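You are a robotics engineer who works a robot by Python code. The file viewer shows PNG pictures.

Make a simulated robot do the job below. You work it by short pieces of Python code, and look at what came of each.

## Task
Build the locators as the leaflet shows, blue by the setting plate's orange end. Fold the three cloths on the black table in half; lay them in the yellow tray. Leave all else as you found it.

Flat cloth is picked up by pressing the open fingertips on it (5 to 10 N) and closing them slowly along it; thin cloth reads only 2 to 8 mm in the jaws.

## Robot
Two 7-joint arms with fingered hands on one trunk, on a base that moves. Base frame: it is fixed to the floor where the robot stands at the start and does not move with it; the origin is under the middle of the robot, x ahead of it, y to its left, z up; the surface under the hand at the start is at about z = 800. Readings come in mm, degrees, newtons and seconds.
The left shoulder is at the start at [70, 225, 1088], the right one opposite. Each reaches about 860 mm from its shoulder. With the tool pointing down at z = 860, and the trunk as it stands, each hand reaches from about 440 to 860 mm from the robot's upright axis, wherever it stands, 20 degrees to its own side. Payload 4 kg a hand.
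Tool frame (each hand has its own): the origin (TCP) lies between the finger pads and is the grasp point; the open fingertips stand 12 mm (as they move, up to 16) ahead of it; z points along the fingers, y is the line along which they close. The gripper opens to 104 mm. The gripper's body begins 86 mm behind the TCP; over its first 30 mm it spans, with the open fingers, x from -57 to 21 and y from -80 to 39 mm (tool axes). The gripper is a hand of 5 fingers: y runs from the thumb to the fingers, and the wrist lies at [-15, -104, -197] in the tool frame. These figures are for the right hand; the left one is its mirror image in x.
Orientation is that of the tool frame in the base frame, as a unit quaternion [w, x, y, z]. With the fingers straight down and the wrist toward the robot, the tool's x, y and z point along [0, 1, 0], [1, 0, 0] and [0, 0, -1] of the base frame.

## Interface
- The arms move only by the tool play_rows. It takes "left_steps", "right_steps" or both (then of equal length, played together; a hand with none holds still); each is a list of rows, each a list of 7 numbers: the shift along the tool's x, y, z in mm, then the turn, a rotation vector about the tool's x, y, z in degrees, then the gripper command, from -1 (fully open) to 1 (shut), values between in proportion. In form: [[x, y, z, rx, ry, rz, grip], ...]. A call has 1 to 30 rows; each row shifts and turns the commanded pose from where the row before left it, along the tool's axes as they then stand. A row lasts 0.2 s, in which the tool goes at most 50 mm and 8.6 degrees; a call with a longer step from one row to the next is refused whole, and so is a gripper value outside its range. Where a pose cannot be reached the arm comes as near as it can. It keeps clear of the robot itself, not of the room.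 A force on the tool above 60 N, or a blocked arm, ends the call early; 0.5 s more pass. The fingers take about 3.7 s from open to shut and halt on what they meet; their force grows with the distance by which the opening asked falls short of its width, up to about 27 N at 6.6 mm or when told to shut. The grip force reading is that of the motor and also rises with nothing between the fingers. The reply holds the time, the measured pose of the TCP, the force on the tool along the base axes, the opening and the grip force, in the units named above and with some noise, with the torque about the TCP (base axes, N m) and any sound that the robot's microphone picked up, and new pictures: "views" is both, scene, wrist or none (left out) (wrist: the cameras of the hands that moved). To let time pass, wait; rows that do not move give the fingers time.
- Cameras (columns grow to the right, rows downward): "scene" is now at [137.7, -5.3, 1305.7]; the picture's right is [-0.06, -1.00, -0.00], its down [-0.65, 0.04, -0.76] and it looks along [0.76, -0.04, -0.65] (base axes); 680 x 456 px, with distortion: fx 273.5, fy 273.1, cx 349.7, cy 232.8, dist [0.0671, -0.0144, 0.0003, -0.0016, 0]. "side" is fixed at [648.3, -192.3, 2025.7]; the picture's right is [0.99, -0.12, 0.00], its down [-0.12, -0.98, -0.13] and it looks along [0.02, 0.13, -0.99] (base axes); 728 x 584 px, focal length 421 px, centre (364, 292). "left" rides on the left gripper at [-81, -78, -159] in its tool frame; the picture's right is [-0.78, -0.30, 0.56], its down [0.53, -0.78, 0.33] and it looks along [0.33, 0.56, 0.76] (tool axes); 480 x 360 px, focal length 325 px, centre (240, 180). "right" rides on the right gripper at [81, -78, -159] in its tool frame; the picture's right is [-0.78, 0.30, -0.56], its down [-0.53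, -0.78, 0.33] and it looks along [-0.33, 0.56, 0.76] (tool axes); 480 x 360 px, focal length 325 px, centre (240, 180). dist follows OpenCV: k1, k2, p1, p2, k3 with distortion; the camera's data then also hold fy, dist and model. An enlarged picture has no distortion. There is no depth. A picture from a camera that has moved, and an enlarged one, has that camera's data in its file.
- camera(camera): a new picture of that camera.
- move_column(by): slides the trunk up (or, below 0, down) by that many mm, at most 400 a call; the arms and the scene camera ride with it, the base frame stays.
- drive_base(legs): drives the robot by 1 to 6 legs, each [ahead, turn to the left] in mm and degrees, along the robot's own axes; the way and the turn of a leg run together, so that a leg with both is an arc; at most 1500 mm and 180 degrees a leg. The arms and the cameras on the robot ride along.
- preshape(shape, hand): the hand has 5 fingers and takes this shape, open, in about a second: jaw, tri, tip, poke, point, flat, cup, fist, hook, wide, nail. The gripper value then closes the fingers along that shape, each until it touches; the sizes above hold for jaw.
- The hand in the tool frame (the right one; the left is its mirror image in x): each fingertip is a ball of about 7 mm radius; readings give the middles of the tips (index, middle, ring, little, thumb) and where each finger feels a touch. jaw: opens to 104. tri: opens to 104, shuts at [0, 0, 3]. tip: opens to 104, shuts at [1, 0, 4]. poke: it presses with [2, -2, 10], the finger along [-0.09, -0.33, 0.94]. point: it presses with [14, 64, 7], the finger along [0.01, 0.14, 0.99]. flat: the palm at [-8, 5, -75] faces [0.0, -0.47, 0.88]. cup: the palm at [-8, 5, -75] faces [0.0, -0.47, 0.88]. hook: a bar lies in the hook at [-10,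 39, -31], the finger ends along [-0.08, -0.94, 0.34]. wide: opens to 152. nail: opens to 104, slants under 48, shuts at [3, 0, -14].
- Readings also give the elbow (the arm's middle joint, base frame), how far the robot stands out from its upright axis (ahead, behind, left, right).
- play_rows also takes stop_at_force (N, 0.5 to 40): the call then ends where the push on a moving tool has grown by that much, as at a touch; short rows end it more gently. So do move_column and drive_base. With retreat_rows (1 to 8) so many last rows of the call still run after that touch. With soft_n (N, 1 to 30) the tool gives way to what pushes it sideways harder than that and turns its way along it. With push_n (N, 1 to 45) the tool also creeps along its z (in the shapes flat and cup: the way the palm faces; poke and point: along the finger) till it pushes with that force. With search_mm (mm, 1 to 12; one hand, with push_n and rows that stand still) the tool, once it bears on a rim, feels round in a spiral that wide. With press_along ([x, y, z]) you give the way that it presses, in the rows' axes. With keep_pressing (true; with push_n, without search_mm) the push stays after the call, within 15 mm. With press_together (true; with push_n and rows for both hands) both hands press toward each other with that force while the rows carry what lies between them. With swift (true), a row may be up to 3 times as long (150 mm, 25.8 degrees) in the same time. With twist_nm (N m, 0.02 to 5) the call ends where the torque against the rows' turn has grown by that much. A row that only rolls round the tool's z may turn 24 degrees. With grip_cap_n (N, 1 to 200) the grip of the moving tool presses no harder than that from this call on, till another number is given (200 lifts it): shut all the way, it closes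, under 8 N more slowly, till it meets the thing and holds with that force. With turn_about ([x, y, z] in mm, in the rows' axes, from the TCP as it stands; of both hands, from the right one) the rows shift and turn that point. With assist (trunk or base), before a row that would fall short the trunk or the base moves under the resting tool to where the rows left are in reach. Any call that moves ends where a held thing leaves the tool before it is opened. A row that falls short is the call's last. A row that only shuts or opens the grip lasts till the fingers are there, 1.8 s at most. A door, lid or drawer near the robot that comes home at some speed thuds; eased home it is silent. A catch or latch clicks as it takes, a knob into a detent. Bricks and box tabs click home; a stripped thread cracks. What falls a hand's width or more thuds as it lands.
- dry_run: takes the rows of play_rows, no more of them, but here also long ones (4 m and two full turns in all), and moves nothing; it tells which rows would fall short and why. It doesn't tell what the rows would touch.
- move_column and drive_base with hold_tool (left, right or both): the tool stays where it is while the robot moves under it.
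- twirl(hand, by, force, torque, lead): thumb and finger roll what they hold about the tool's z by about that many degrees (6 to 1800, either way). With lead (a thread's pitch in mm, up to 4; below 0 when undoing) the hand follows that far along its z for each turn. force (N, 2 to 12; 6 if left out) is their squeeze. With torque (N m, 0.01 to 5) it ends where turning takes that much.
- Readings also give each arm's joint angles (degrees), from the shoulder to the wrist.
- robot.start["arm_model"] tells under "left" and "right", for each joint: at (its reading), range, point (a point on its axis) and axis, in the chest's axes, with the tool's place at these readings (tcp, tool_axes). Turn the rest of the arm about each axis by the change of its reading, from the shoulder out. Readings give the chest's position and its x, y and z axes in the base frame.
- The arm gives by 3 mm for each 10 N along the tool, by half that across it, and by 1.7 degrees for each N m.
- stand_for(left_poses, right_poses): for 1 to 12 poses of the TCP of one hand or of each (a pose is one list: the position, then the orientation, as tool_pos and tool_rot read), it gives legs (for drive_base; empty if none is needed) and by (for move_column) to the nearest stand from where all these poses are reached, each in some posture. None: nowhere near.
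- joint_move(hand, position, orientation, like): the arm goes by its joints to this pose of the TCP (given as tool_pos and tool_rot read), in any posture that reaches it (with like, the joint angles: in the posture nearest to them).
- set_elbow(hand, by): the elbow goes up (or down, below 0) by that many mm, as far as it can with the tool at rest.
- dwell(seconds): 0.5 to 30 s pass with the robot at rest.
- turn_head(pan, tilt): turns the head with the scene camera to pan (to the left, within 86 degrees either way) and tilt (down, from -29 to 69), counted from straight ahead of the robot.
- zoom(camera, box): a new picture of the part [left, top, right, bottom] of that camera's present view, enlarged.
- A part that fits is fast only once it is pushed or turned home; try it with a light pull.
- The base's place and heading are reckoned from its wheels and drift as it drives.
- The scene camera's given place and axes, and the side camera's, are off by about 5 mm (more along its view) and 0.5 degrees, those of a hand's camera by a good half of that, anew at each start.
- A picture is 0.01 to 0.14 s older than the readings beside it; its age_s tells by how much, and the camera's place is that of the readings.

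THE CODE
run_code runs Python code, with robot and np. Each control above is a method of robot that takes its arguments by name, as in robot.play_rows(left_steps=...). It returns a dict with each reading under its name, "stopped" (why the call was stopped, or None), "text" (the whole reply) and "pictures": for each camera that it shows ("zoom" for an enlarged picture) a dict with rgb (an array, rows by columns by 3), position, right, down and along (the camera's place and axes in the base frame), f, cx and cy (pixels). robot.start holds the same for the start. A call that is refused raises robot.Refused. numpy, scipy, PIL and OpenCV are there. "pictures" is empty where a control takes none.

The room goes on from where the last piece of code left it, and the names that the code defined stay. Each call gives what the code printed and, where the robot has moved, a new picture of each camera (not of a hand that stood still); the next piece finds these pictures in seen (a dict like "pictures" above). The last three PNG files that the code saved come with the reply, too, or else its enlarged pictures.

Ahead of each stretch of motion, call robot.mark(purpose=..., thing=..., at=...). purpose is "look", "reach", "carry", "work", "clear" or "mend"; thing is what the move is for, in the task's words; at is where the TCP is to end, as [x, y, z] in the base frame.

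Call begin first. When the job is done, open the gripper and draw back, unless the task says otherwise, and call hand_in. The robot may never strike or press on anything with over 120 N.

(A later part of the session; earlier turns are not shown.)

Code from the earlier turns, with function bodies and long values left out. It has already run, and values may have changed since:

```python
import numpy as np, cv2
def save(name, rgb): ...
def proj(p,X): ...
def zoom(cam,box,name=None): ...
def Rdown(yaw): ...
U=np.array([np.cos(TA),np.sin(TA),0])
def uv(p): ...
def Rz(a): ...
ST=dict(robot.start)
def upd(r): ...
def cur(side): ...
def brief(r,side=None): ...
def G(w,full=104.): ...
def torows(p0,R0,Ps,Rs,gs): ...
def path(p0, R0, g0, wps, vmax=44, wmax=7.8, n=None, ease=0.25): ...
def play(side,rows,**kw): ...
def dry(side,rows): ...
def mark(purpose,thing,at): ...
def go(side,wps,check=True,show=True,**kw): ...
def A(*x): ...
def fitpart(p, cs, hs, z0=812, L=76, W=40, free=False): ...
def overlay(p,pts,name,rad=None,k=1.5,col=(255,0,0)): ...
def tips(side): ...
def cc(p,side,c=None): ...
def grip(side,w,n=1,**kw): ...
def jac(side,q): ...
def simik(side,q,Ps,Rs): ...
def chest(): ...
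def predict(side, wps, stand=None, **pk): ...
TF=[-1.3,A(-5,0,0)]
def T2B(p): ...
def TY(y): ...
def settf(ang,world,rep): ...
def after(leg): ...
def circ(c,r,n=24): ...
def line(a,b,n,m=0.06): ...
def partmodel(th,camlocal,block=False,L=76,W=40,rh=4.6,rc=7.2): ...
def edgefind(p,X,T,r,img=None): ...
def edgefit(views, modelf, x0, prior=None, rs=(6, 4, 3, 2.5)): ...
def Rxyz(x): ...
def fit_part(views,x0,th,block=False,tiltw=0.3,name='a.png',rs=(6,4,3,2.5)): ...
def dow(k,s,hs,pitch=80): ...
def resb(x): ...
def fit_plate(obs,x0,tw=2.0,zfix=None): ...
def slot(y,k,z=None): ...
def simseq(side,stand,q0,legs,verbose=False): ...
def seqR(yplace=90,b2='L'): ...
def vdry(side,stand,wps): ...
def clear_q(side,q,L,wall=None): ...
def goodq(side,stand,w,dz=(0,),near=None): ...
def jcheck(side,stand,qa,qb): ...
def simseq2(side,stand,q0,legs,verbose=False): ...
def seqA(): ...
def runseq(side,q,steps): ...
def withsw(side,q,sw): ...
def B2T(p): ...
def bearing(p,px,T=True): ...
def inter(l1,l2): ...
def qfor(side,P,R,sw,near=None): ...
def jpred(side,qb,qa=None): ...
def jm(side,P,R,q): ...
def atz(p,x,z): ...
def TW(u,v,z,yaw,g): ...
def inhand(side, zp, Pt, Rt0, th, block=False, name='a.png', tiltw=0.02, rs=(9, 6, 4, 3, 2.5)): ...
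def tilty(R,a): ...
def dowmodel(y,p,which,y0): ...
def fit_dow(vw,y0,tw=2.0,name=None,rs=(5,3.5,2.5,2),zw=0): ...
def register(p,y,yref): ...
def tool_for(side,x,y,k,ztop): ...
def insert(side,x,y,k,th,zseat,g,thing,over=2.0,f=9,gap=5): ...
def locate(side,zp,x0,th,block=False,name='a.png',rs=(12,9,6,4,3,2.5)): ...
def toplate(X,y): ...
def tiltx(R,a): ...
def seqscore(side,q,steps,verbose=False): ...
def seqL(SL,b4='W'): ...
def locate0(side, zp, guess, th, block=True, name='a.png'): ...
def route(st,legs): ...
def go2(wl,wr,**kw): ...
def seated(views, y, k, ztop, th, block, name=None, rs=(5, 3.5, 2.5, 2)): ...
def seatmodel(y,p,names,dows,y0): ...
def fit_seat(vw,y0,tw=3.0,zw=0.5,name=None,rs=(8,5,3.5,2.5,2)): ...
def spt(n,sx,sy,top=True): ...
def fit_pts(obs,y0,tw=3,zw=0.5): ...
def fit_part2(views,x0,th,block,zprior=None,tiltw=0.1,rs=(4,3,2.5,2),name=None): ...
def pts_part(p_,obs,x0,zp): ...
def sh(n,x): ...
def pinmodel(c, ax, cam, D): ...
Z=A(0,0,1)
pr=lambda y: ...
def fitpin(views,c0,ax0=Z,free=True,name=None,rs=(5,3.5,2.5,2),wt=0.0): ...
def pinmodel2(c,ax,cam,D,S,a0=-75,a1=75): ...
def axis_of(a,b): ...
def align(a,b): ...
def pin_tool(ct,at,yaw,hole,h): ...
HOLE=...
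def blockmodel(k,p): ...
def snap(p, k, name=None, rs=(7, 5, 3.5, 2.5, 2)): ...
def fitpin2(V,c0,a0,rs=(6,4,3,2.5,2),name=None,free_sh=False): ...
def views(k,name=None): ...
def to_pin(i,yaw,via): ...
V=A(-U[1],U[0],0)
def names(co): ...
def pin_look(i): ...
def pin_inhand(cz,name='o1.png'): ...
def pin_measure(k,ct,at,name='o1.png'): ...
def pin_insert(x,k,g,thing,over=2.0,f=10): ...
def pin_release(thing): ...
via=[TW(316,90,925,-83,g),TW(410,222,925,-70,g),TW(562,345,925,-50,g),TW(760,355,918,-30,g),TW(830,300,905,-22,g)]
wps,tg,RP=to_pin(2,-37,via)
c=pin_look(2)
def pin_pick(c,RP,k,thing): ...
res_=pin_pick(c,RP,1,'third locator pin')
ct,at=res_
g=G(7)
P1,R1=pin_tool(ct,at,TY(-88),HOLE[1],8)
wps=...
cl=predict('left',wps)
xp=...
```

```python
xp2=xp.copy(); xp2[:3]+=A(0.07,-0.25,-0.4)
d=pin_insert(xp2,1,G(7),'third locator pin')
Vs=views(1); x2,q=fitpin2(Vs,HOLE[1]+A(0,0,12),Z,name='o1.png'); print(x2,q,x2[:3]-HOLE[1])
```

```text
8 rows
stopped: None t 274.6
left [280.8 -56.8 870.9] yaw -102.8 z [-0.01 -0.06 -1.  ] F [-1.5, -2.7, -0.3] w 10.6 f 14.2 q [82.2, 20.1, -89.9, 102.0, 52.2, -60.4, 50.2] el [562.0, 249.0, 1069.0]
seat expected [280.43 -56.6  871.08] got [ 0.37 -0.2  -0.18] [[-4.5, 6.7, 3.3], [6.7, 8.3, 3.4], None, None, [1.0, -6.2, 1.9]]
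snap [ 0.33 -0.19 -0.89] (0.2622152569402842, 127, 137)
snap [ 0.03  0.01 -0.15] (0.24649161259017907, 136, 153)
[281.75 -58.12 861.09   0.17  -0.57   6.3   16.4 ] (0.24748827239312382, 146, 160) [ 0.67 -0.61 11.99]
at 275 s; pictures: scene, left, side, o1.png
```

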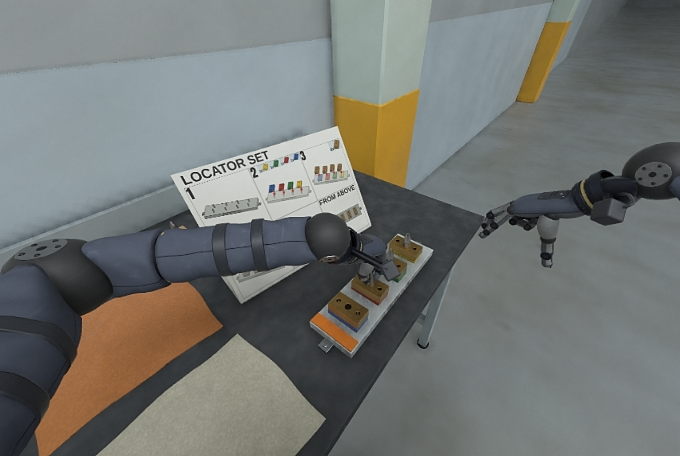

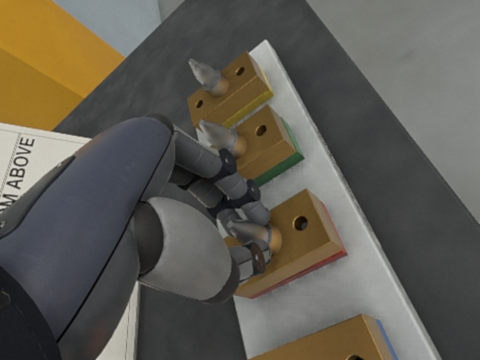

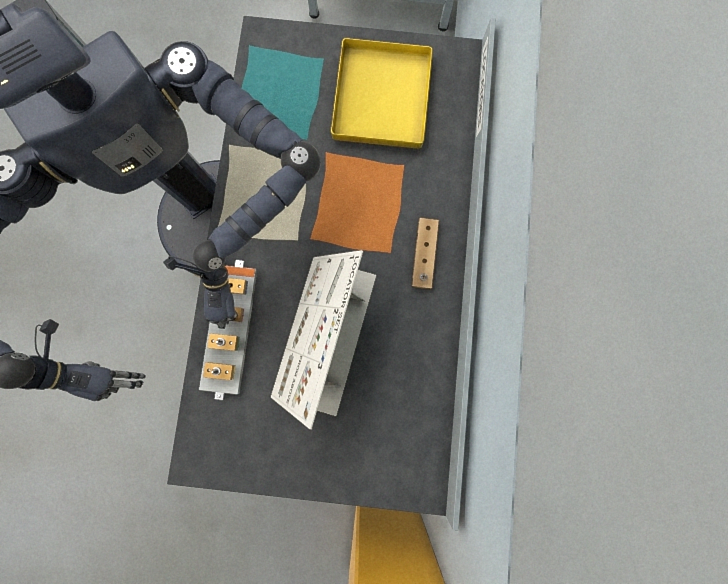

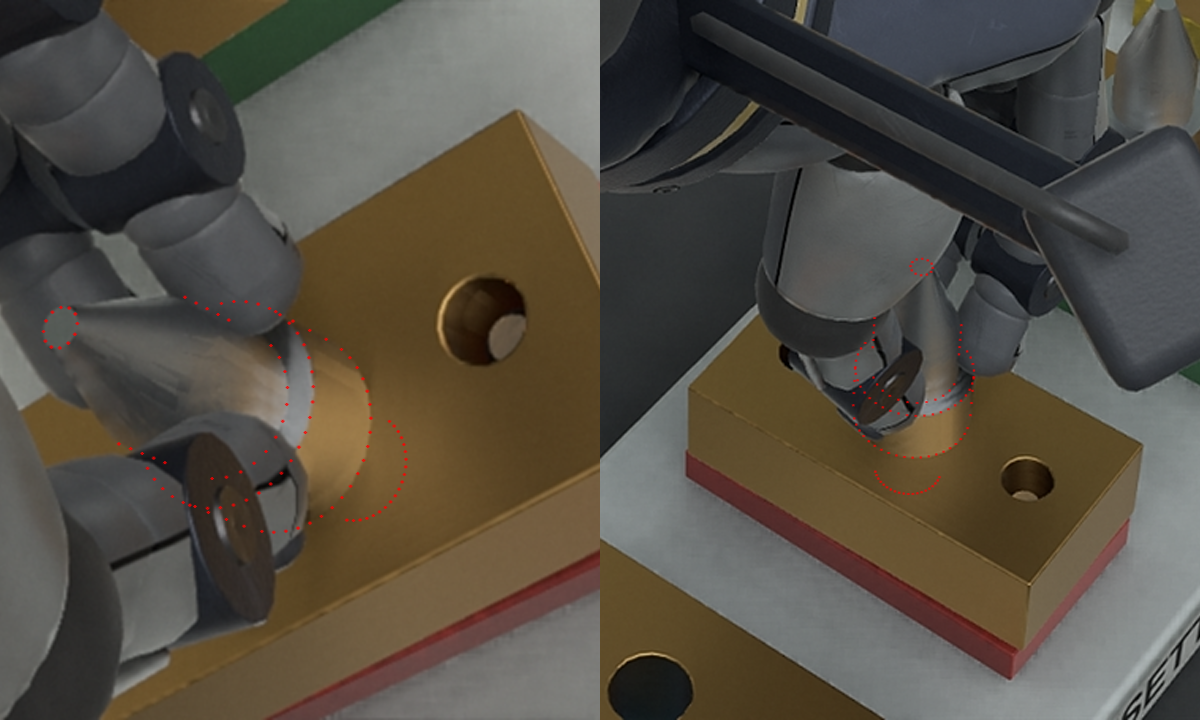

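```python
pin_release('third locator pin')
Vs=views(1); x2,q=fitpin2(Vs,HOLE[1]+A(0,0,12),Z,name='o1.png'); print(x2,q,x2[:3]-HOLE[1])
g=G(36)
for yw in (-37,-43,-49):
    via=[TW(322,125,925,-82,g),TW(410,225,925,-70,g),TW(562,345,925,-50,g),TW(760,355,918,-34,g),TW(832,295,905,yw+15,g)]
    wps,tg,RP=to_pin(3,yw,via); cl=predict('left',wps+[(tg,RP,g)]); print(cl[-12:,0].round(),cl[-8:,1].round())
    print(dry('left',path(*cur('left'),g,wps+[(tg,RP,g)])[0]))
```

```text
4 rows
stopped: None t 277.5
left [280.7 -53.6 924.1] yaw -102.7 z [ 0. -0. -1.] F [-1.4, -2.9, -1.1] w 33.2 f 0.0 q [87.8, 19.0, -85.8, 100.9, 62.5, -66.6, 46.4] el [558.0, 242.0, 1101.0]
snap [ 0.59 -0.29 -0.68] (0.23706494326767297, 123, 133)
snap [-0.04  0.05  0.01] (0.23535369805777706, 145, 161)
[281.63 -58.24 860.9    0.12  -0.28   6.29  16.4 ] (0.04101941402690798, 188, 193) [ 0.56 -0.73 11.8 ]
rows 26 hand clr 39 arm clr 45 jointmargin 11 err 0 elbowz 1075 q [ 82.  33. -85.  32.  67. -52.  32.] el [ 608.  304. 1075.]
[115. 142. 147. 130. 110.  86.  66.  47.  41.  39.  42.  50.] [191. 170. 142. 109.  71.  49.  45.  46.]
every row is in reach
left fingertips at the last pose, as now bent (base frame): [[860.0, -56.0, 842.0], [871.0, -41.0, 842.0], [855.0, -9.0, 901.0], [862.0, 1.0, 908.0], [825.0, -18.0, 843.0]]
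rows 26 hand clr 34 arm clr 56 jointmargin 11 err 0 elbowz 1075 q [ 82.  33. -85.  32.  72. -50.  23.] el [ 611.  308. 1075.]
[115. 142. 147. 130. 113.  92.  72.  47.  34.  34.  36.  46.] [194. 176. 153. 120.  82.  59.  56.  56.]
every row is in reach
left fingertips at the last pose, as now bent (base frame): [[858.0, -57.0, 842.0], [870.0, -44.0, 842.0], [858.0, -10.0, 901.0], [866.0, -1.0, 908.0], [827.0, -16.0, 843.0]]
rows 26 hand clr 28 arm clr 66 jointmargin 11 err 0 elbowz 1074 q [ 82.  34. -84.  30.  77. -49.  13.] el [ 611.  309. 1074.]
[115. 142. 147. 130. 116.  99.  80.  51.  30.  28.  31.  41.] [196. 183. 164. 130.  92.  69.  66.  66.]
every row is in reach
left fingertips at the last pose, as now bent (base frame): [[856.0, -58.0, 842.0], [869.0, -46.0, 842.0], [860.0, -12.0, 901.0], [869.0, -3.0, 908.0], [829.0, -14.0, 843.0]]
at 277 s; pictures: scene, left, side, o1.png
```

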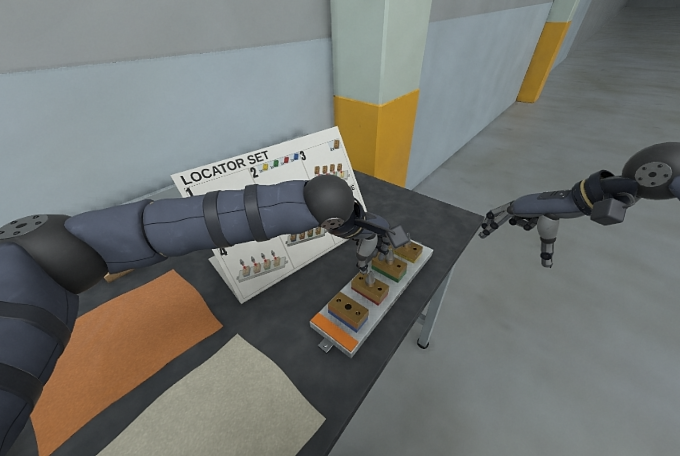

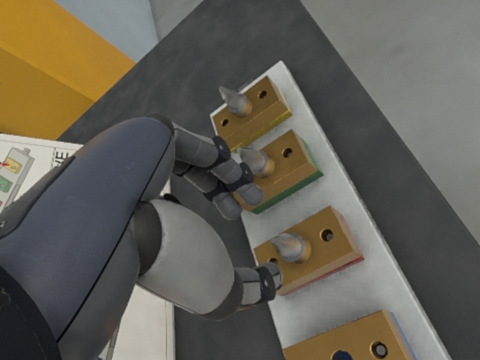

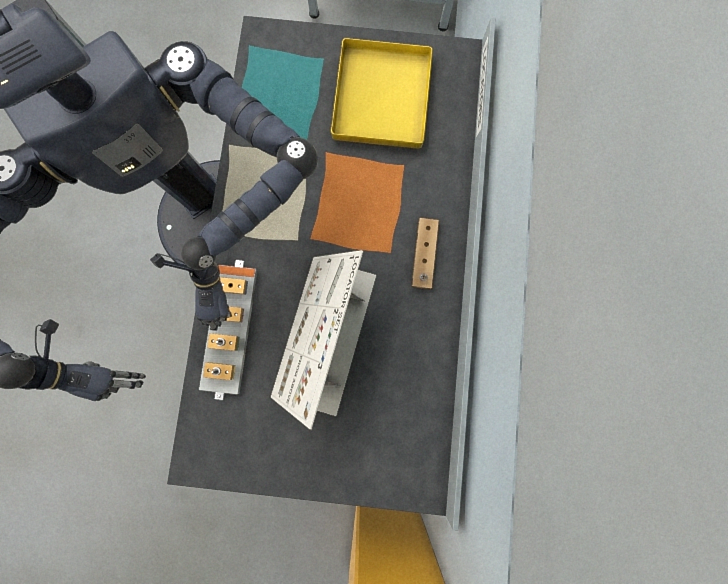

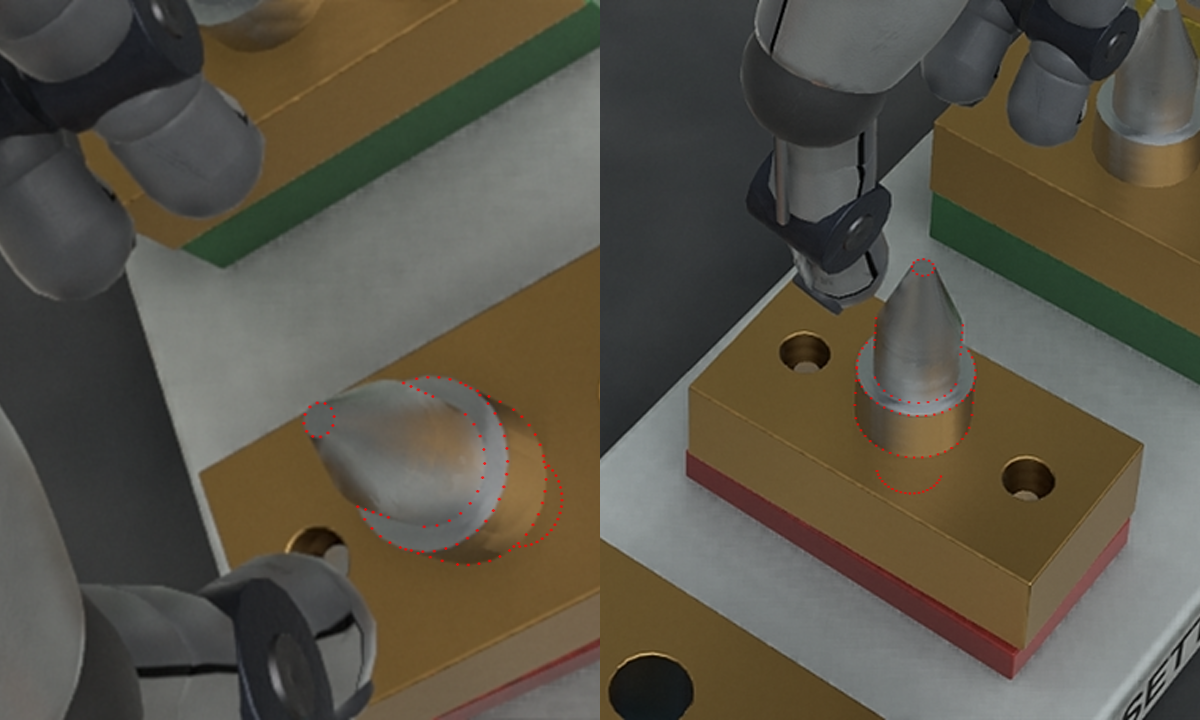

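```python
yw=-39
via=[TW(322,125,925,-82,g),TW(410,225,925,-70,g),TW(562,345,925,-50,g),TW(760,355,918,-33,g),TW(832,295,905,yw+15,g)]
wps,tg,RP=to_pin(3,yw,via)
mark('reach','fourth locator pin',tg); r=go('left',wps); c=pin_look(3)
zz=zoom('side',[310,160,450,300],'z1.png')
```

```text
22 rows
stopped: None t 282.3
left [845.6 -32.7 885.1] yaw -39.0 z [-0.  0. -1.] F [-0.5, -2.4, -1.3] w 35.0 f 0.0 q [85.9, 34.2, -85.7, 34.2, 69.4, -55.1, 29.3] el [614.0, 310.0, 1093.0]
pin [846.07 -33.37 836.85] [ 0.17  0.25 -0.57] (0.028956962736736813, 92, 93)
at 282 s; pictures: scene, left, side, o1.png, z1.png
```

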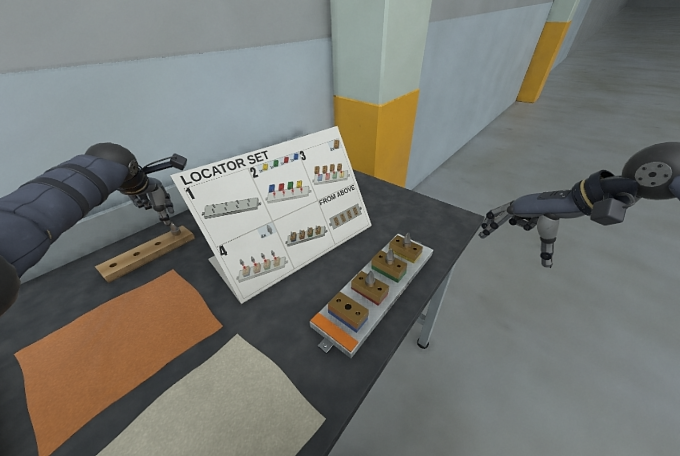

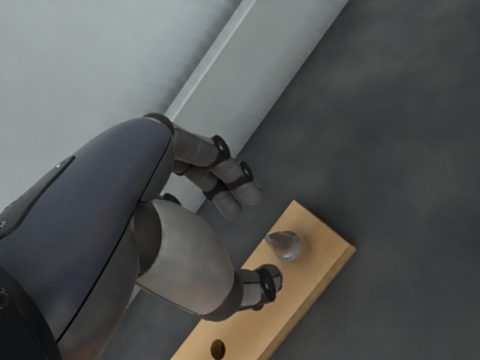

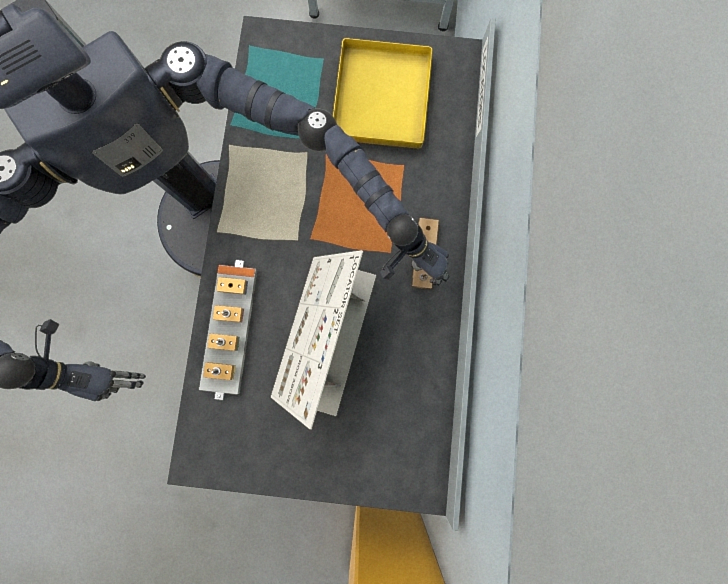

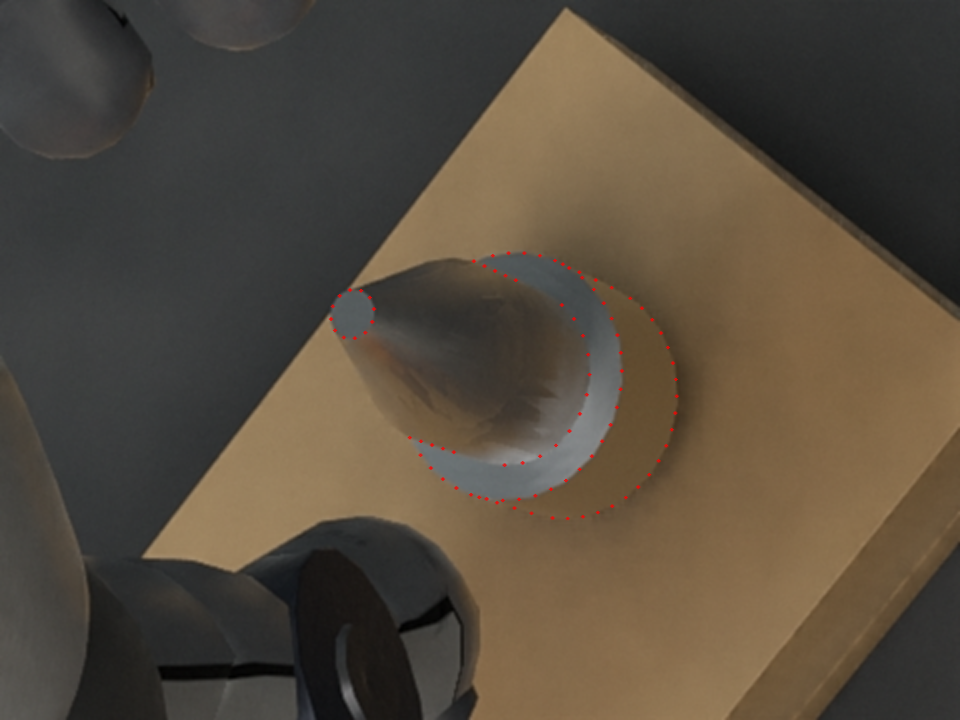

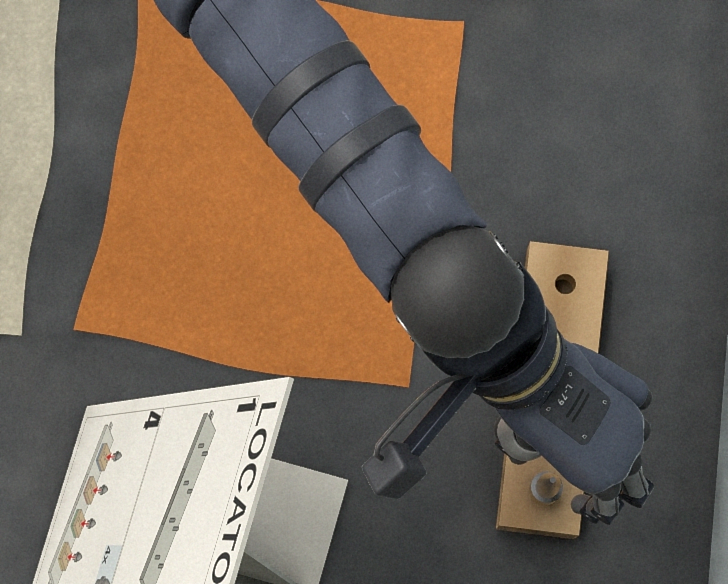

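```python
res_=pin_pick(c,RP,0,'fourth locator pin')
```

```text
5 rows
stopped: None t 283.8
left [845.7 -33.7 848.1] yaw -39.0 z [-0.  0. -1.] F [-2.1, -1.6, -1.2] w 27.9 f 0.1 q [82.2, 32.8, -84.9, 31.6, 68.8, -51.4, 29.0] el [609.0, 305.0, 1075.0]
pin in tool [ 0.48  0.1  11.26]
10.1 16.3 [[-6.3, 8.0, 3.8], [6.2, 7.8, 4.1], None, None, [-1.2, -5.0, 1.2]]
5 rows
stopped: None t 286.6
left [846.1 -33.  883.3] yaw -39.0 z [-0.  0. -1.] F [0.3, -2.5, -3.9] w 10.8 f 15.3 q [85.2, 34.1, -84.0, 34.0, 68.1, -55.2, 29.0] el [613.0, 310.0, 1091.0]
[[-5.0, 8.5, 2.8], [5.9, 7.3, 3.8], None, None, [-0.2, -5.7, 2.9]]
[ 0.49  0.55 11.43] [  1.1    2.54 -57.23] (0.17990432245207855, 96, 100)
at 287 s; pictures: scene, left, side, o1.png
```

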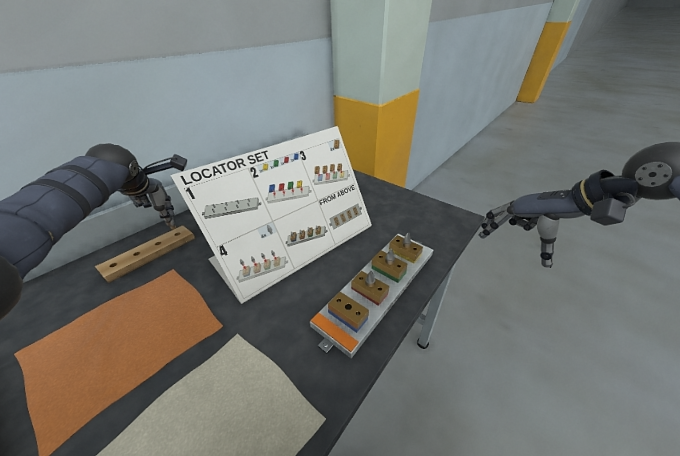

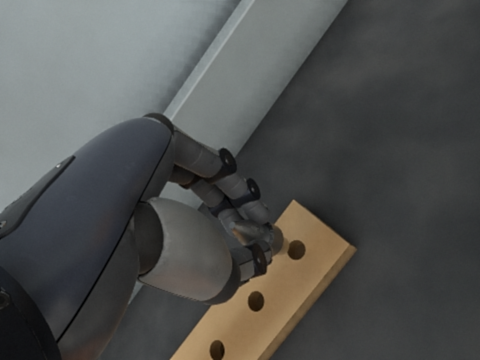

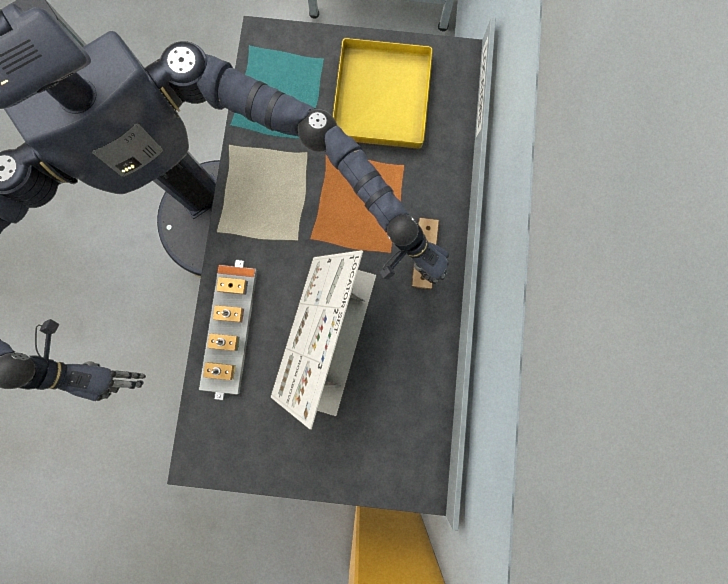

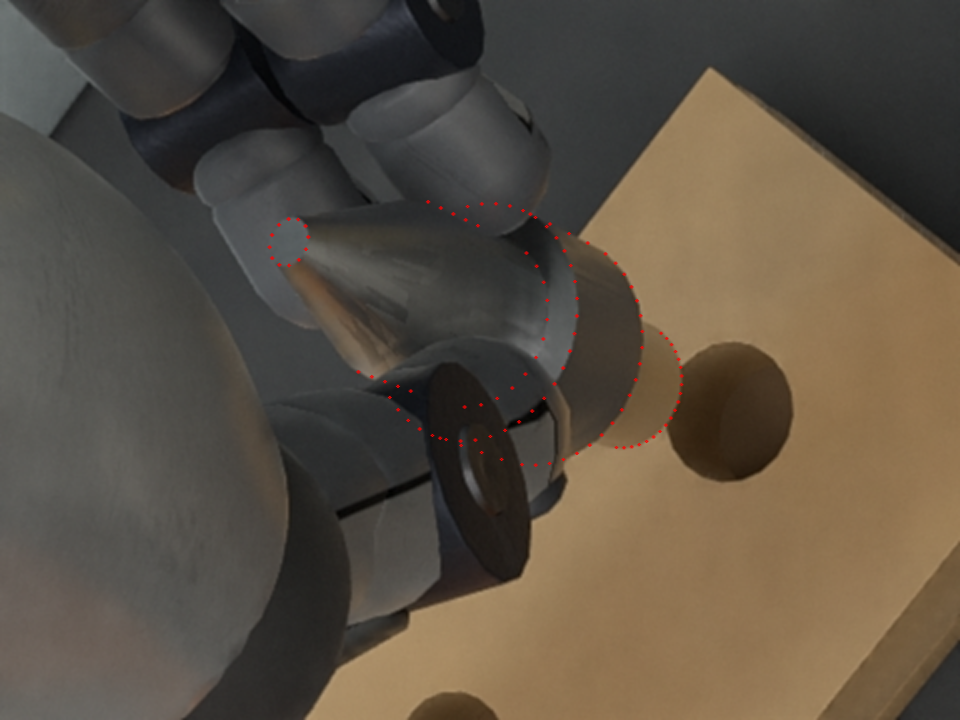

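```python
ct,at=res_
g=G(7); P1,R1=pin_tool(ct,at,TY(-80),HOLE[0],8)
wps=[TW(832,295,905,-24,g),TW(760,355,918,-33,g),TW(562,345,922,-50,g),TW(405,228,920,-68,g),(P1+A(32,30,14),R1,g),(P1,R1,g)]
cl=predict('left',wps); print(cl[:,2].round())
if cl[:,0].min()>28 and cl[:,2].min()>5:
    mark('carry','fourth locator pin',P1); r=go('left',wps); print(ST['left_touch'])
    xp=pin_measure(0,ct,at); p,R=cur('left'); print(p+R@ct,np.degrees(R@at))
```

```text
rows 20 hand clr 43 arm clr 74 jointmargin 10 err 0 elbowz 1080 q [ 84.  28. -87. 121.  50. -75.  64.] el [ 593.  282. 1080.]
[35. 40. 50. 57. 56. 56. 47. 38. 29. 21. 16. 12. 10. 10. 10. 11. 13. 17. 20. 23.]
20 rows
stopped: None t 291.2
left [300.3  20.4 901.3] yaw -94.7 z [ 0.01 -0.05 -1.  ] F [-1.7, -4.6, -1.9] w 9.5 f 12.4 q [84.4, 28.2, -87.8, 120.6, 49.8, -73.9, 64.6] el [594.0, 282.0, 1084.0]
[[-5.3, 7.7, 3.0], [6.3, 8.2, 4.2], None, None, [-0.2, -5.7, 3.1]]
snap [-0.3   0.12 -0.4 ] (0.24412362477455157, 120, 141)
snap [-0.37  0.45  0.25] (0.2599929456120491, 141, 163)
[301.42  19.39 890.6    0.13  -0.1    6.3   16.39] (0.2503986683683511, 184, 196) tip-hole [ 0.14 -0.49  9.25]
[300.88  19.26 889.92] [ 0.2   0.15 57.3 ]
at 291 s; pictures: scene, left, side, o1.png
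```

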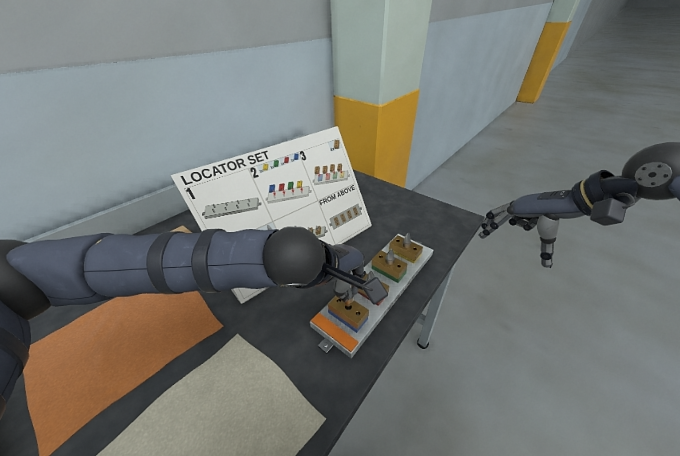

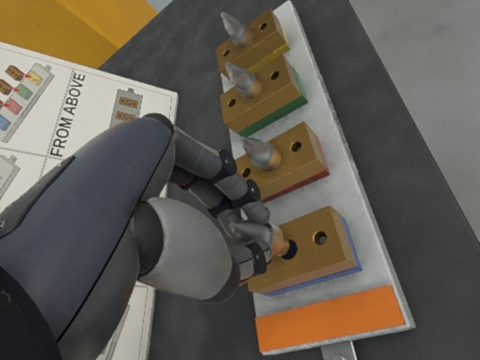

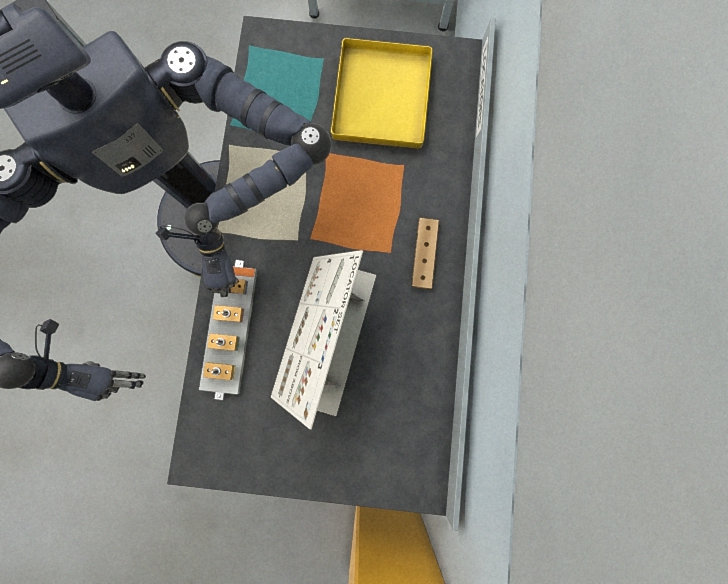

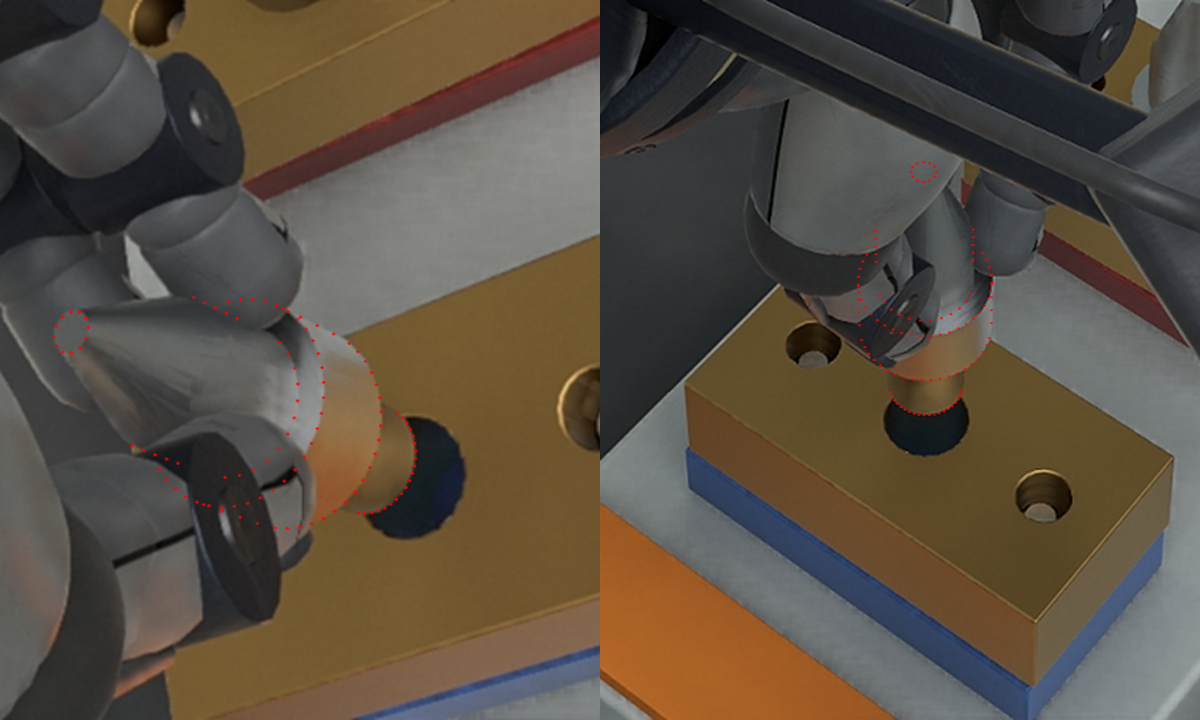

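```python
xp2=xp.copy(); xp2[:3]+=A(-0.1,-0.1,-0.15)
d=pin_insert(xp2,0,G(7),'fourth locator pin')
Vs=views(0); x2,q=fitpin2(Vs,HOLE[0]+A(0,0,12),Z,name='o1.png'); print(x2,q,x2[:3]-HOLE[0])
```

```text
8 rows
stopped: None t 293.3
left [299.7  21.1 875.2] yaw -94.7 z [ 0.01 -0.05 -1.  ] F [-0.8, -3.3, -0.5] w 9.7 f 13.6 q [81.8, 28.2, -90.5, 120.2, 45.5, -71.9, 65.8] el [593.0, 284.0, 1071.0]
seat expected [300.17  21.05 875.79] got [-0.47  0.05 -0.59] [[-5.0, 7.8, 3.2], [6.8, 7.9, 3.6], None, None, [0.1, -5.8, 3.3]]
snap [-0.44 -0.07 -0.74] (0.24415089074195626, 129, 141)
snap [-0.66  0.88  1.11] (0.2865522607945569, 118, 147)
[301.57  19.32 863.89   0.78  -0.83   6.3   16.4 ] (0.24837372340331, 141, 162) [ 0.35 -0.61 10.79]
at 293 s; pictures: scene, left, side, o1.png
```

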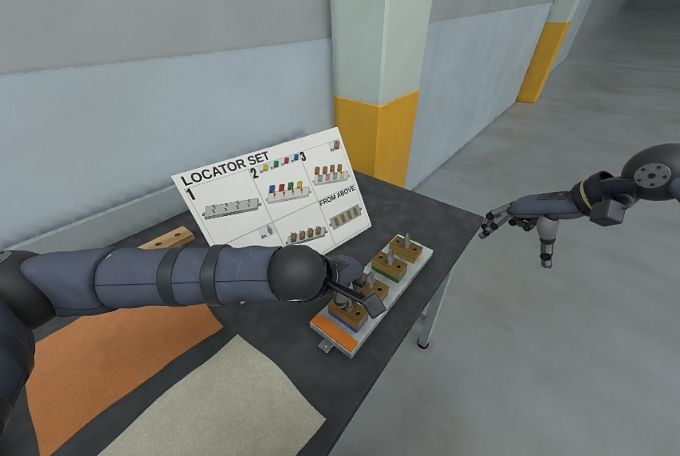

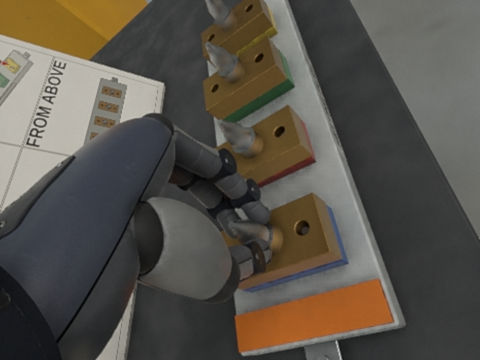

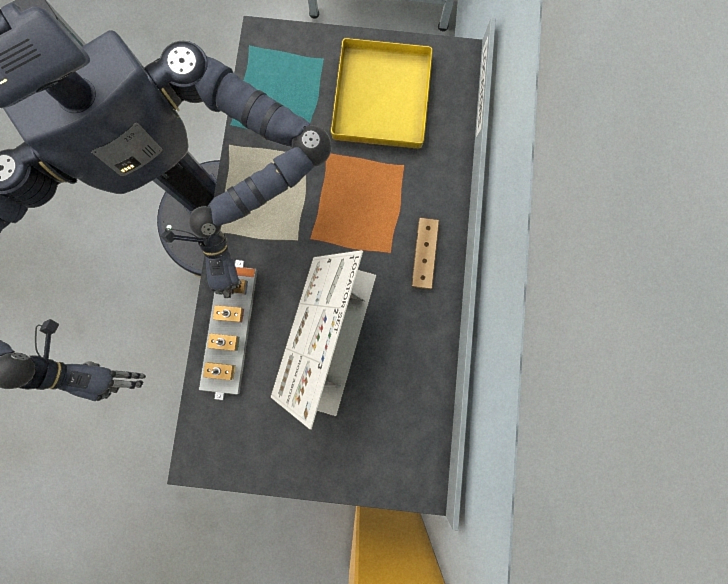

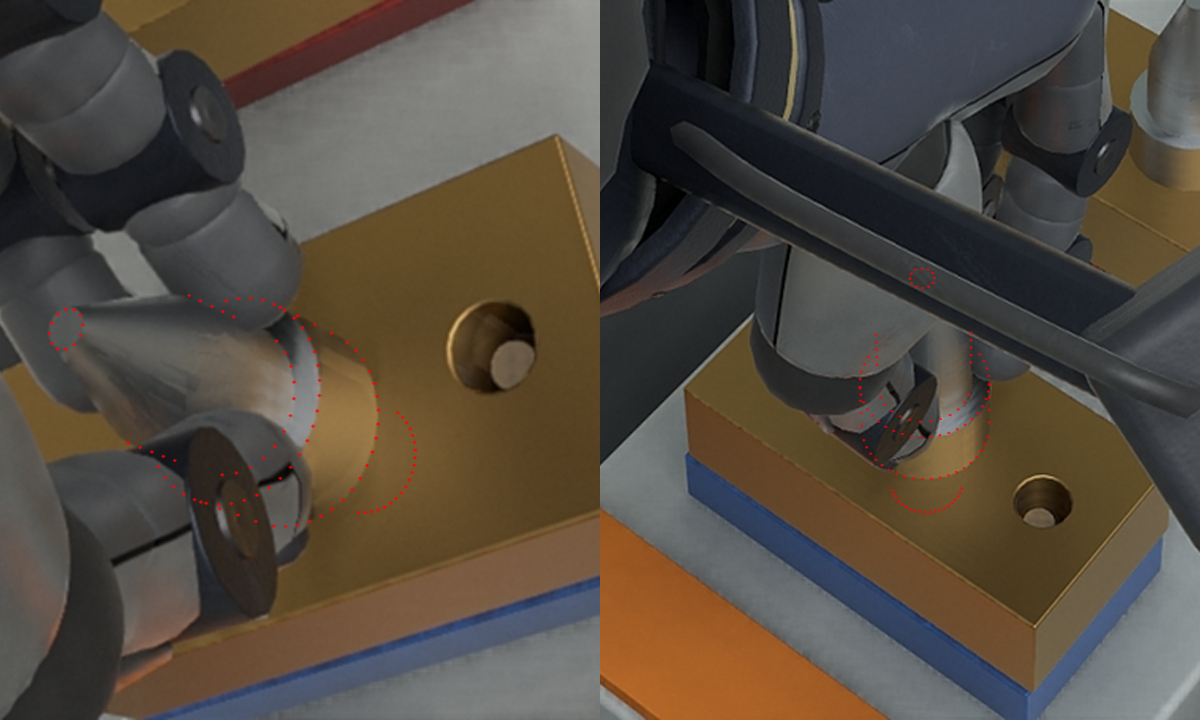

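```python
p,R=cur('left'); mark('clear','fourth locator pin',A(p[0],p[1],925))
r=grip('left',30,1)
r=go('left',[(p+A(0,0,25),R,G(33)),(A(p[0],p[1]+3,925),Rdown(TY(-82)),G(38))],vmax=24)
Vs=views(0); x2,q=fitpin2(Vs,HOLE[0]+A(0,0,12),Z,name='o1.png'); print(x2,q,x2[:3]-HOLE[0])
zz=zoom('side',[180,255,290,405],'z1.png'); zr=zoom('right',[0,0,260,195],'z2.png')
```

```text
4 rows
stopped: None t 296.1
left [299.5  24.4 925.4] yaw -96.8 z [ 0. -0. -1.] F [-1.4, -3.4, -0.4] w 38.3 f 0.1 q [88.1, 28.4, -86.1, 119.4, 58.3, -73.8, 60.5] el [595.0, 282.0, 1104.0]
snap [-0.4  -0.16 -0.12] (0.24095775149404486, 128, 149)
snap [-0.29 -0.12 -0.26] (0.23833479251514086, 134, 149)
[301.33  19.63 864.68   0.11  -0.3    6.29  16.4 ] (0.022654102336007124, 186, 191) [ 0.11 -0.29 11.58]
at 296 s; pictures: scene, left, side, o1.png, z1.png, z2.png
```

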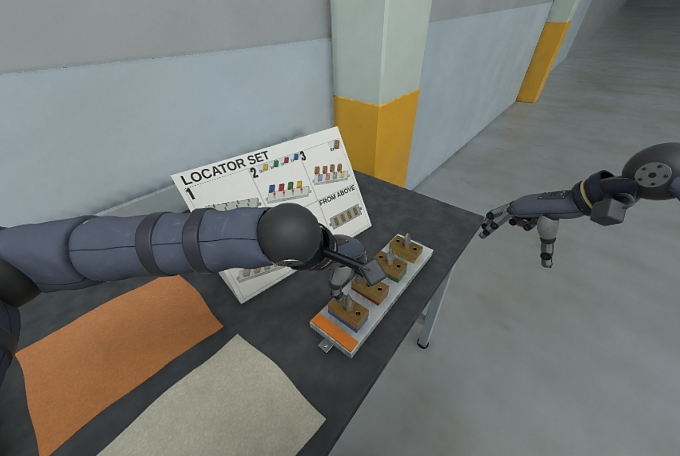

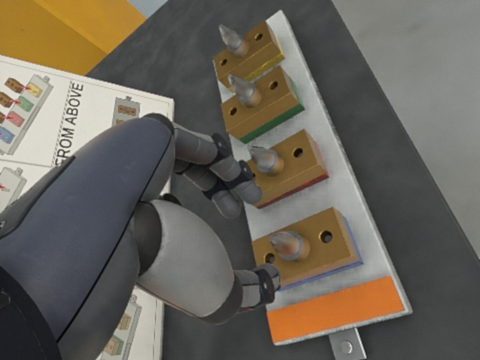

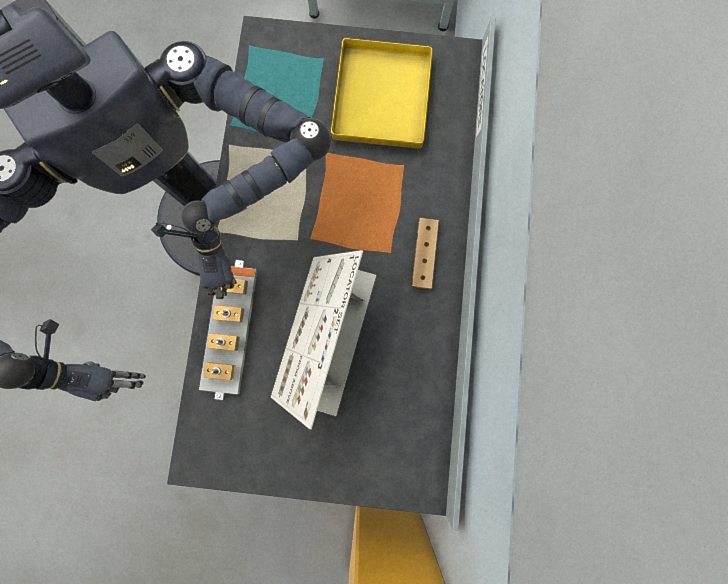

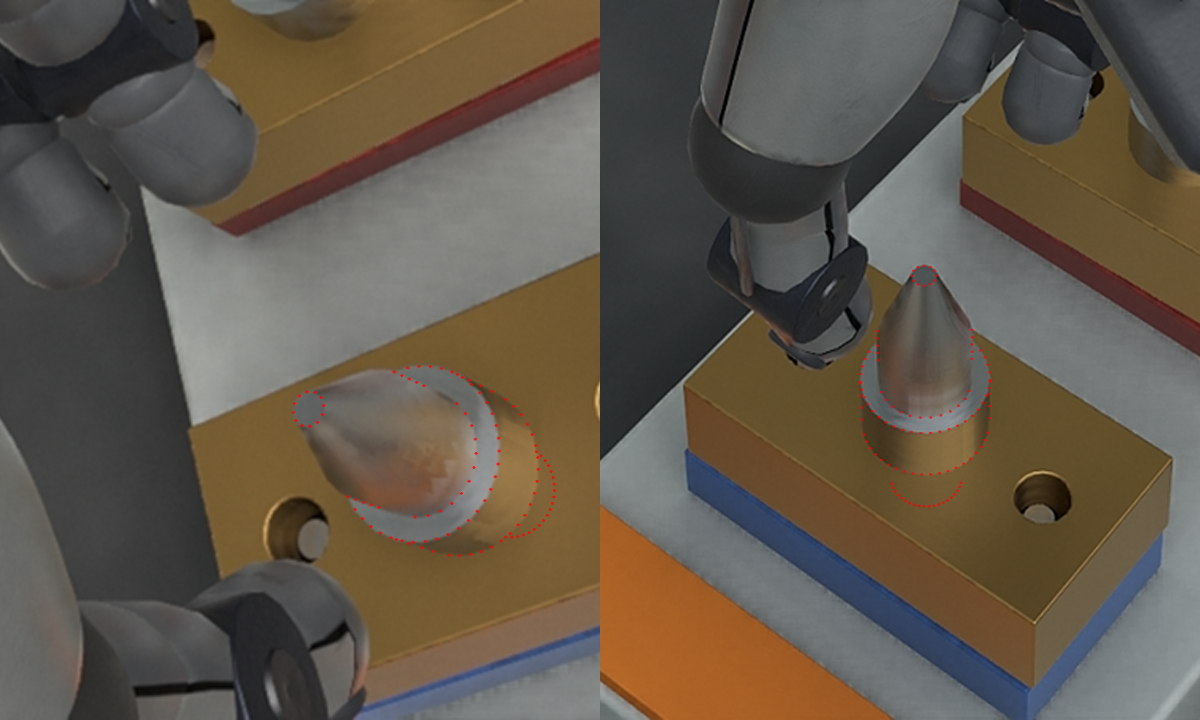

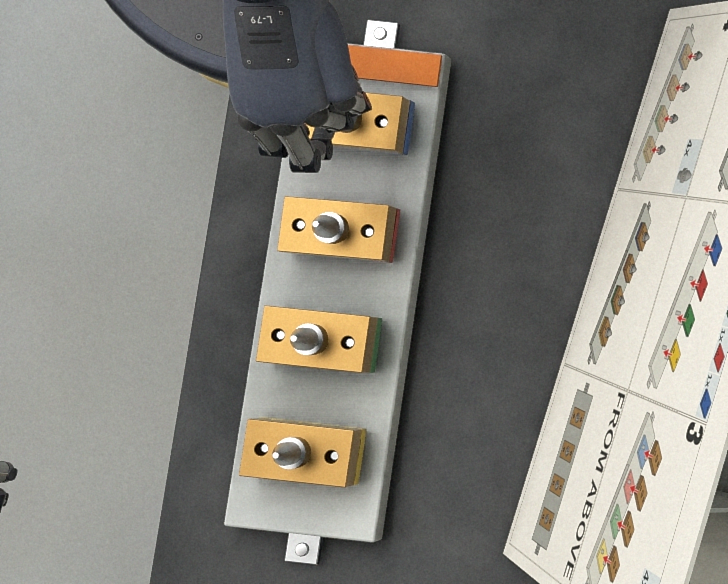

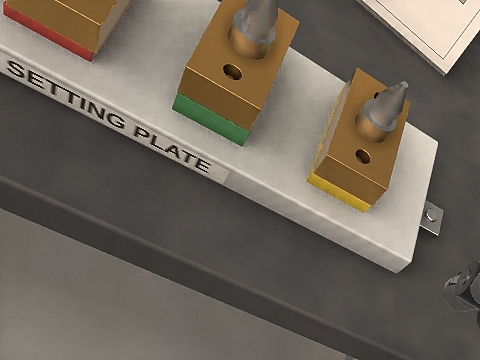

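```python
z1=zoom('scene',[130,320,340,456],'z1.png'); z2=zoom('scene',[0,262,230,416],'z2.png'); z3=zoom('side',[205,20,455,260],'z3.png')
```

```text
at 296 s; pictures: z1.png, z2.png, z3.png
```

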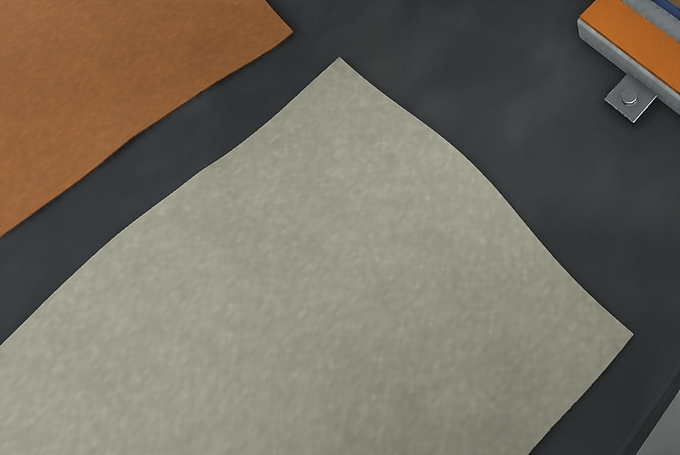

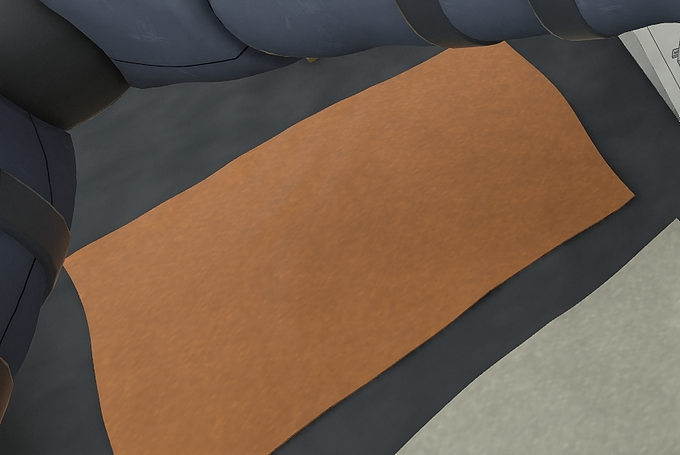

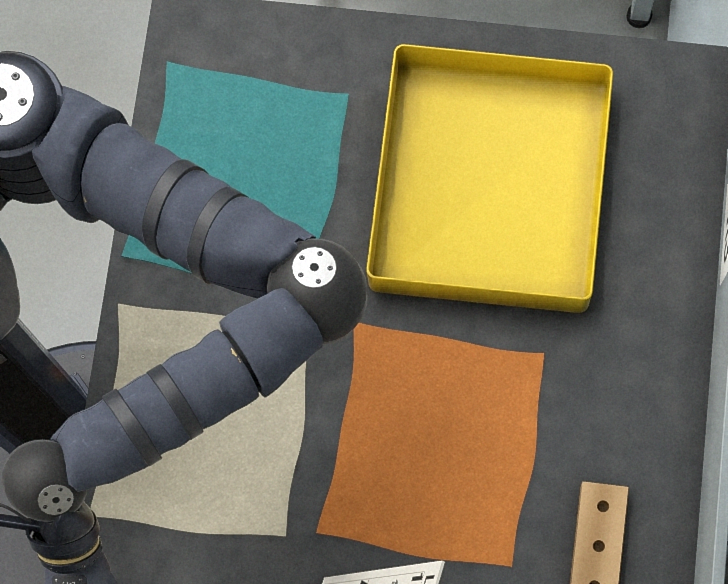

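```python
def topview(p,u0,u1,v0,v1,z=801,s=1.0,frame='world',name=None,grid=50):
    us=np.arange(u1,u0,-1/s); vs=np.arange(v1,v0,-1/s); UU,VV=np.meshgrid(us,vs,indexing='ij')
    X=UU[...,None]*U+VV[...,None]*V+A(0,0,z)
    if frame!='world': X=X@Rz(TF[0]).T+TF[1]
    q=proj(p,X.reshape(-1,3)).reshape(*UU.shape,2).astype(np.float32)
    im=cv2.remap(np.ascontiguousarray(p['rgb']),q[...,0],q[...,1],cv2.INTER_CUBIC); raw=im.copy()
    if grid:
        for u in range(int(np.ceil(u0/grid)*grid),int(u1),grid):
            y=int(round((u1-u)*s)); im[y:y+1,::4]=255; cv2.putText(im,str(u),(2,y-2),0,0.4,(255,255,255),1)
        for v in range(int(np.ceil(v0/grid)*grid),int(v1),grid):
            x=int(round((v1-v)*s)); im[::4,x:x+1]=255; cv2.putText(im,str(v),(x+2,12),0,0.4,(255,255,255),1)
    if name: save(name,im)
    return raw
ps0=robot.start['pictures']['side']
_=topview(ps0,150,860,180,960,s=1.3,name='z1.png')
zt=zoom('side',[320,25,450,160]); 
_=topview(zt,480,820,550,930,z=838,s=2.4,name='z2.png'); _=topview(zt,480,820,550,930,z=802,s=2.4,name='z3.png')
```

```text
at 296 s; pictures: z1.png, z2.png, z3.png
```

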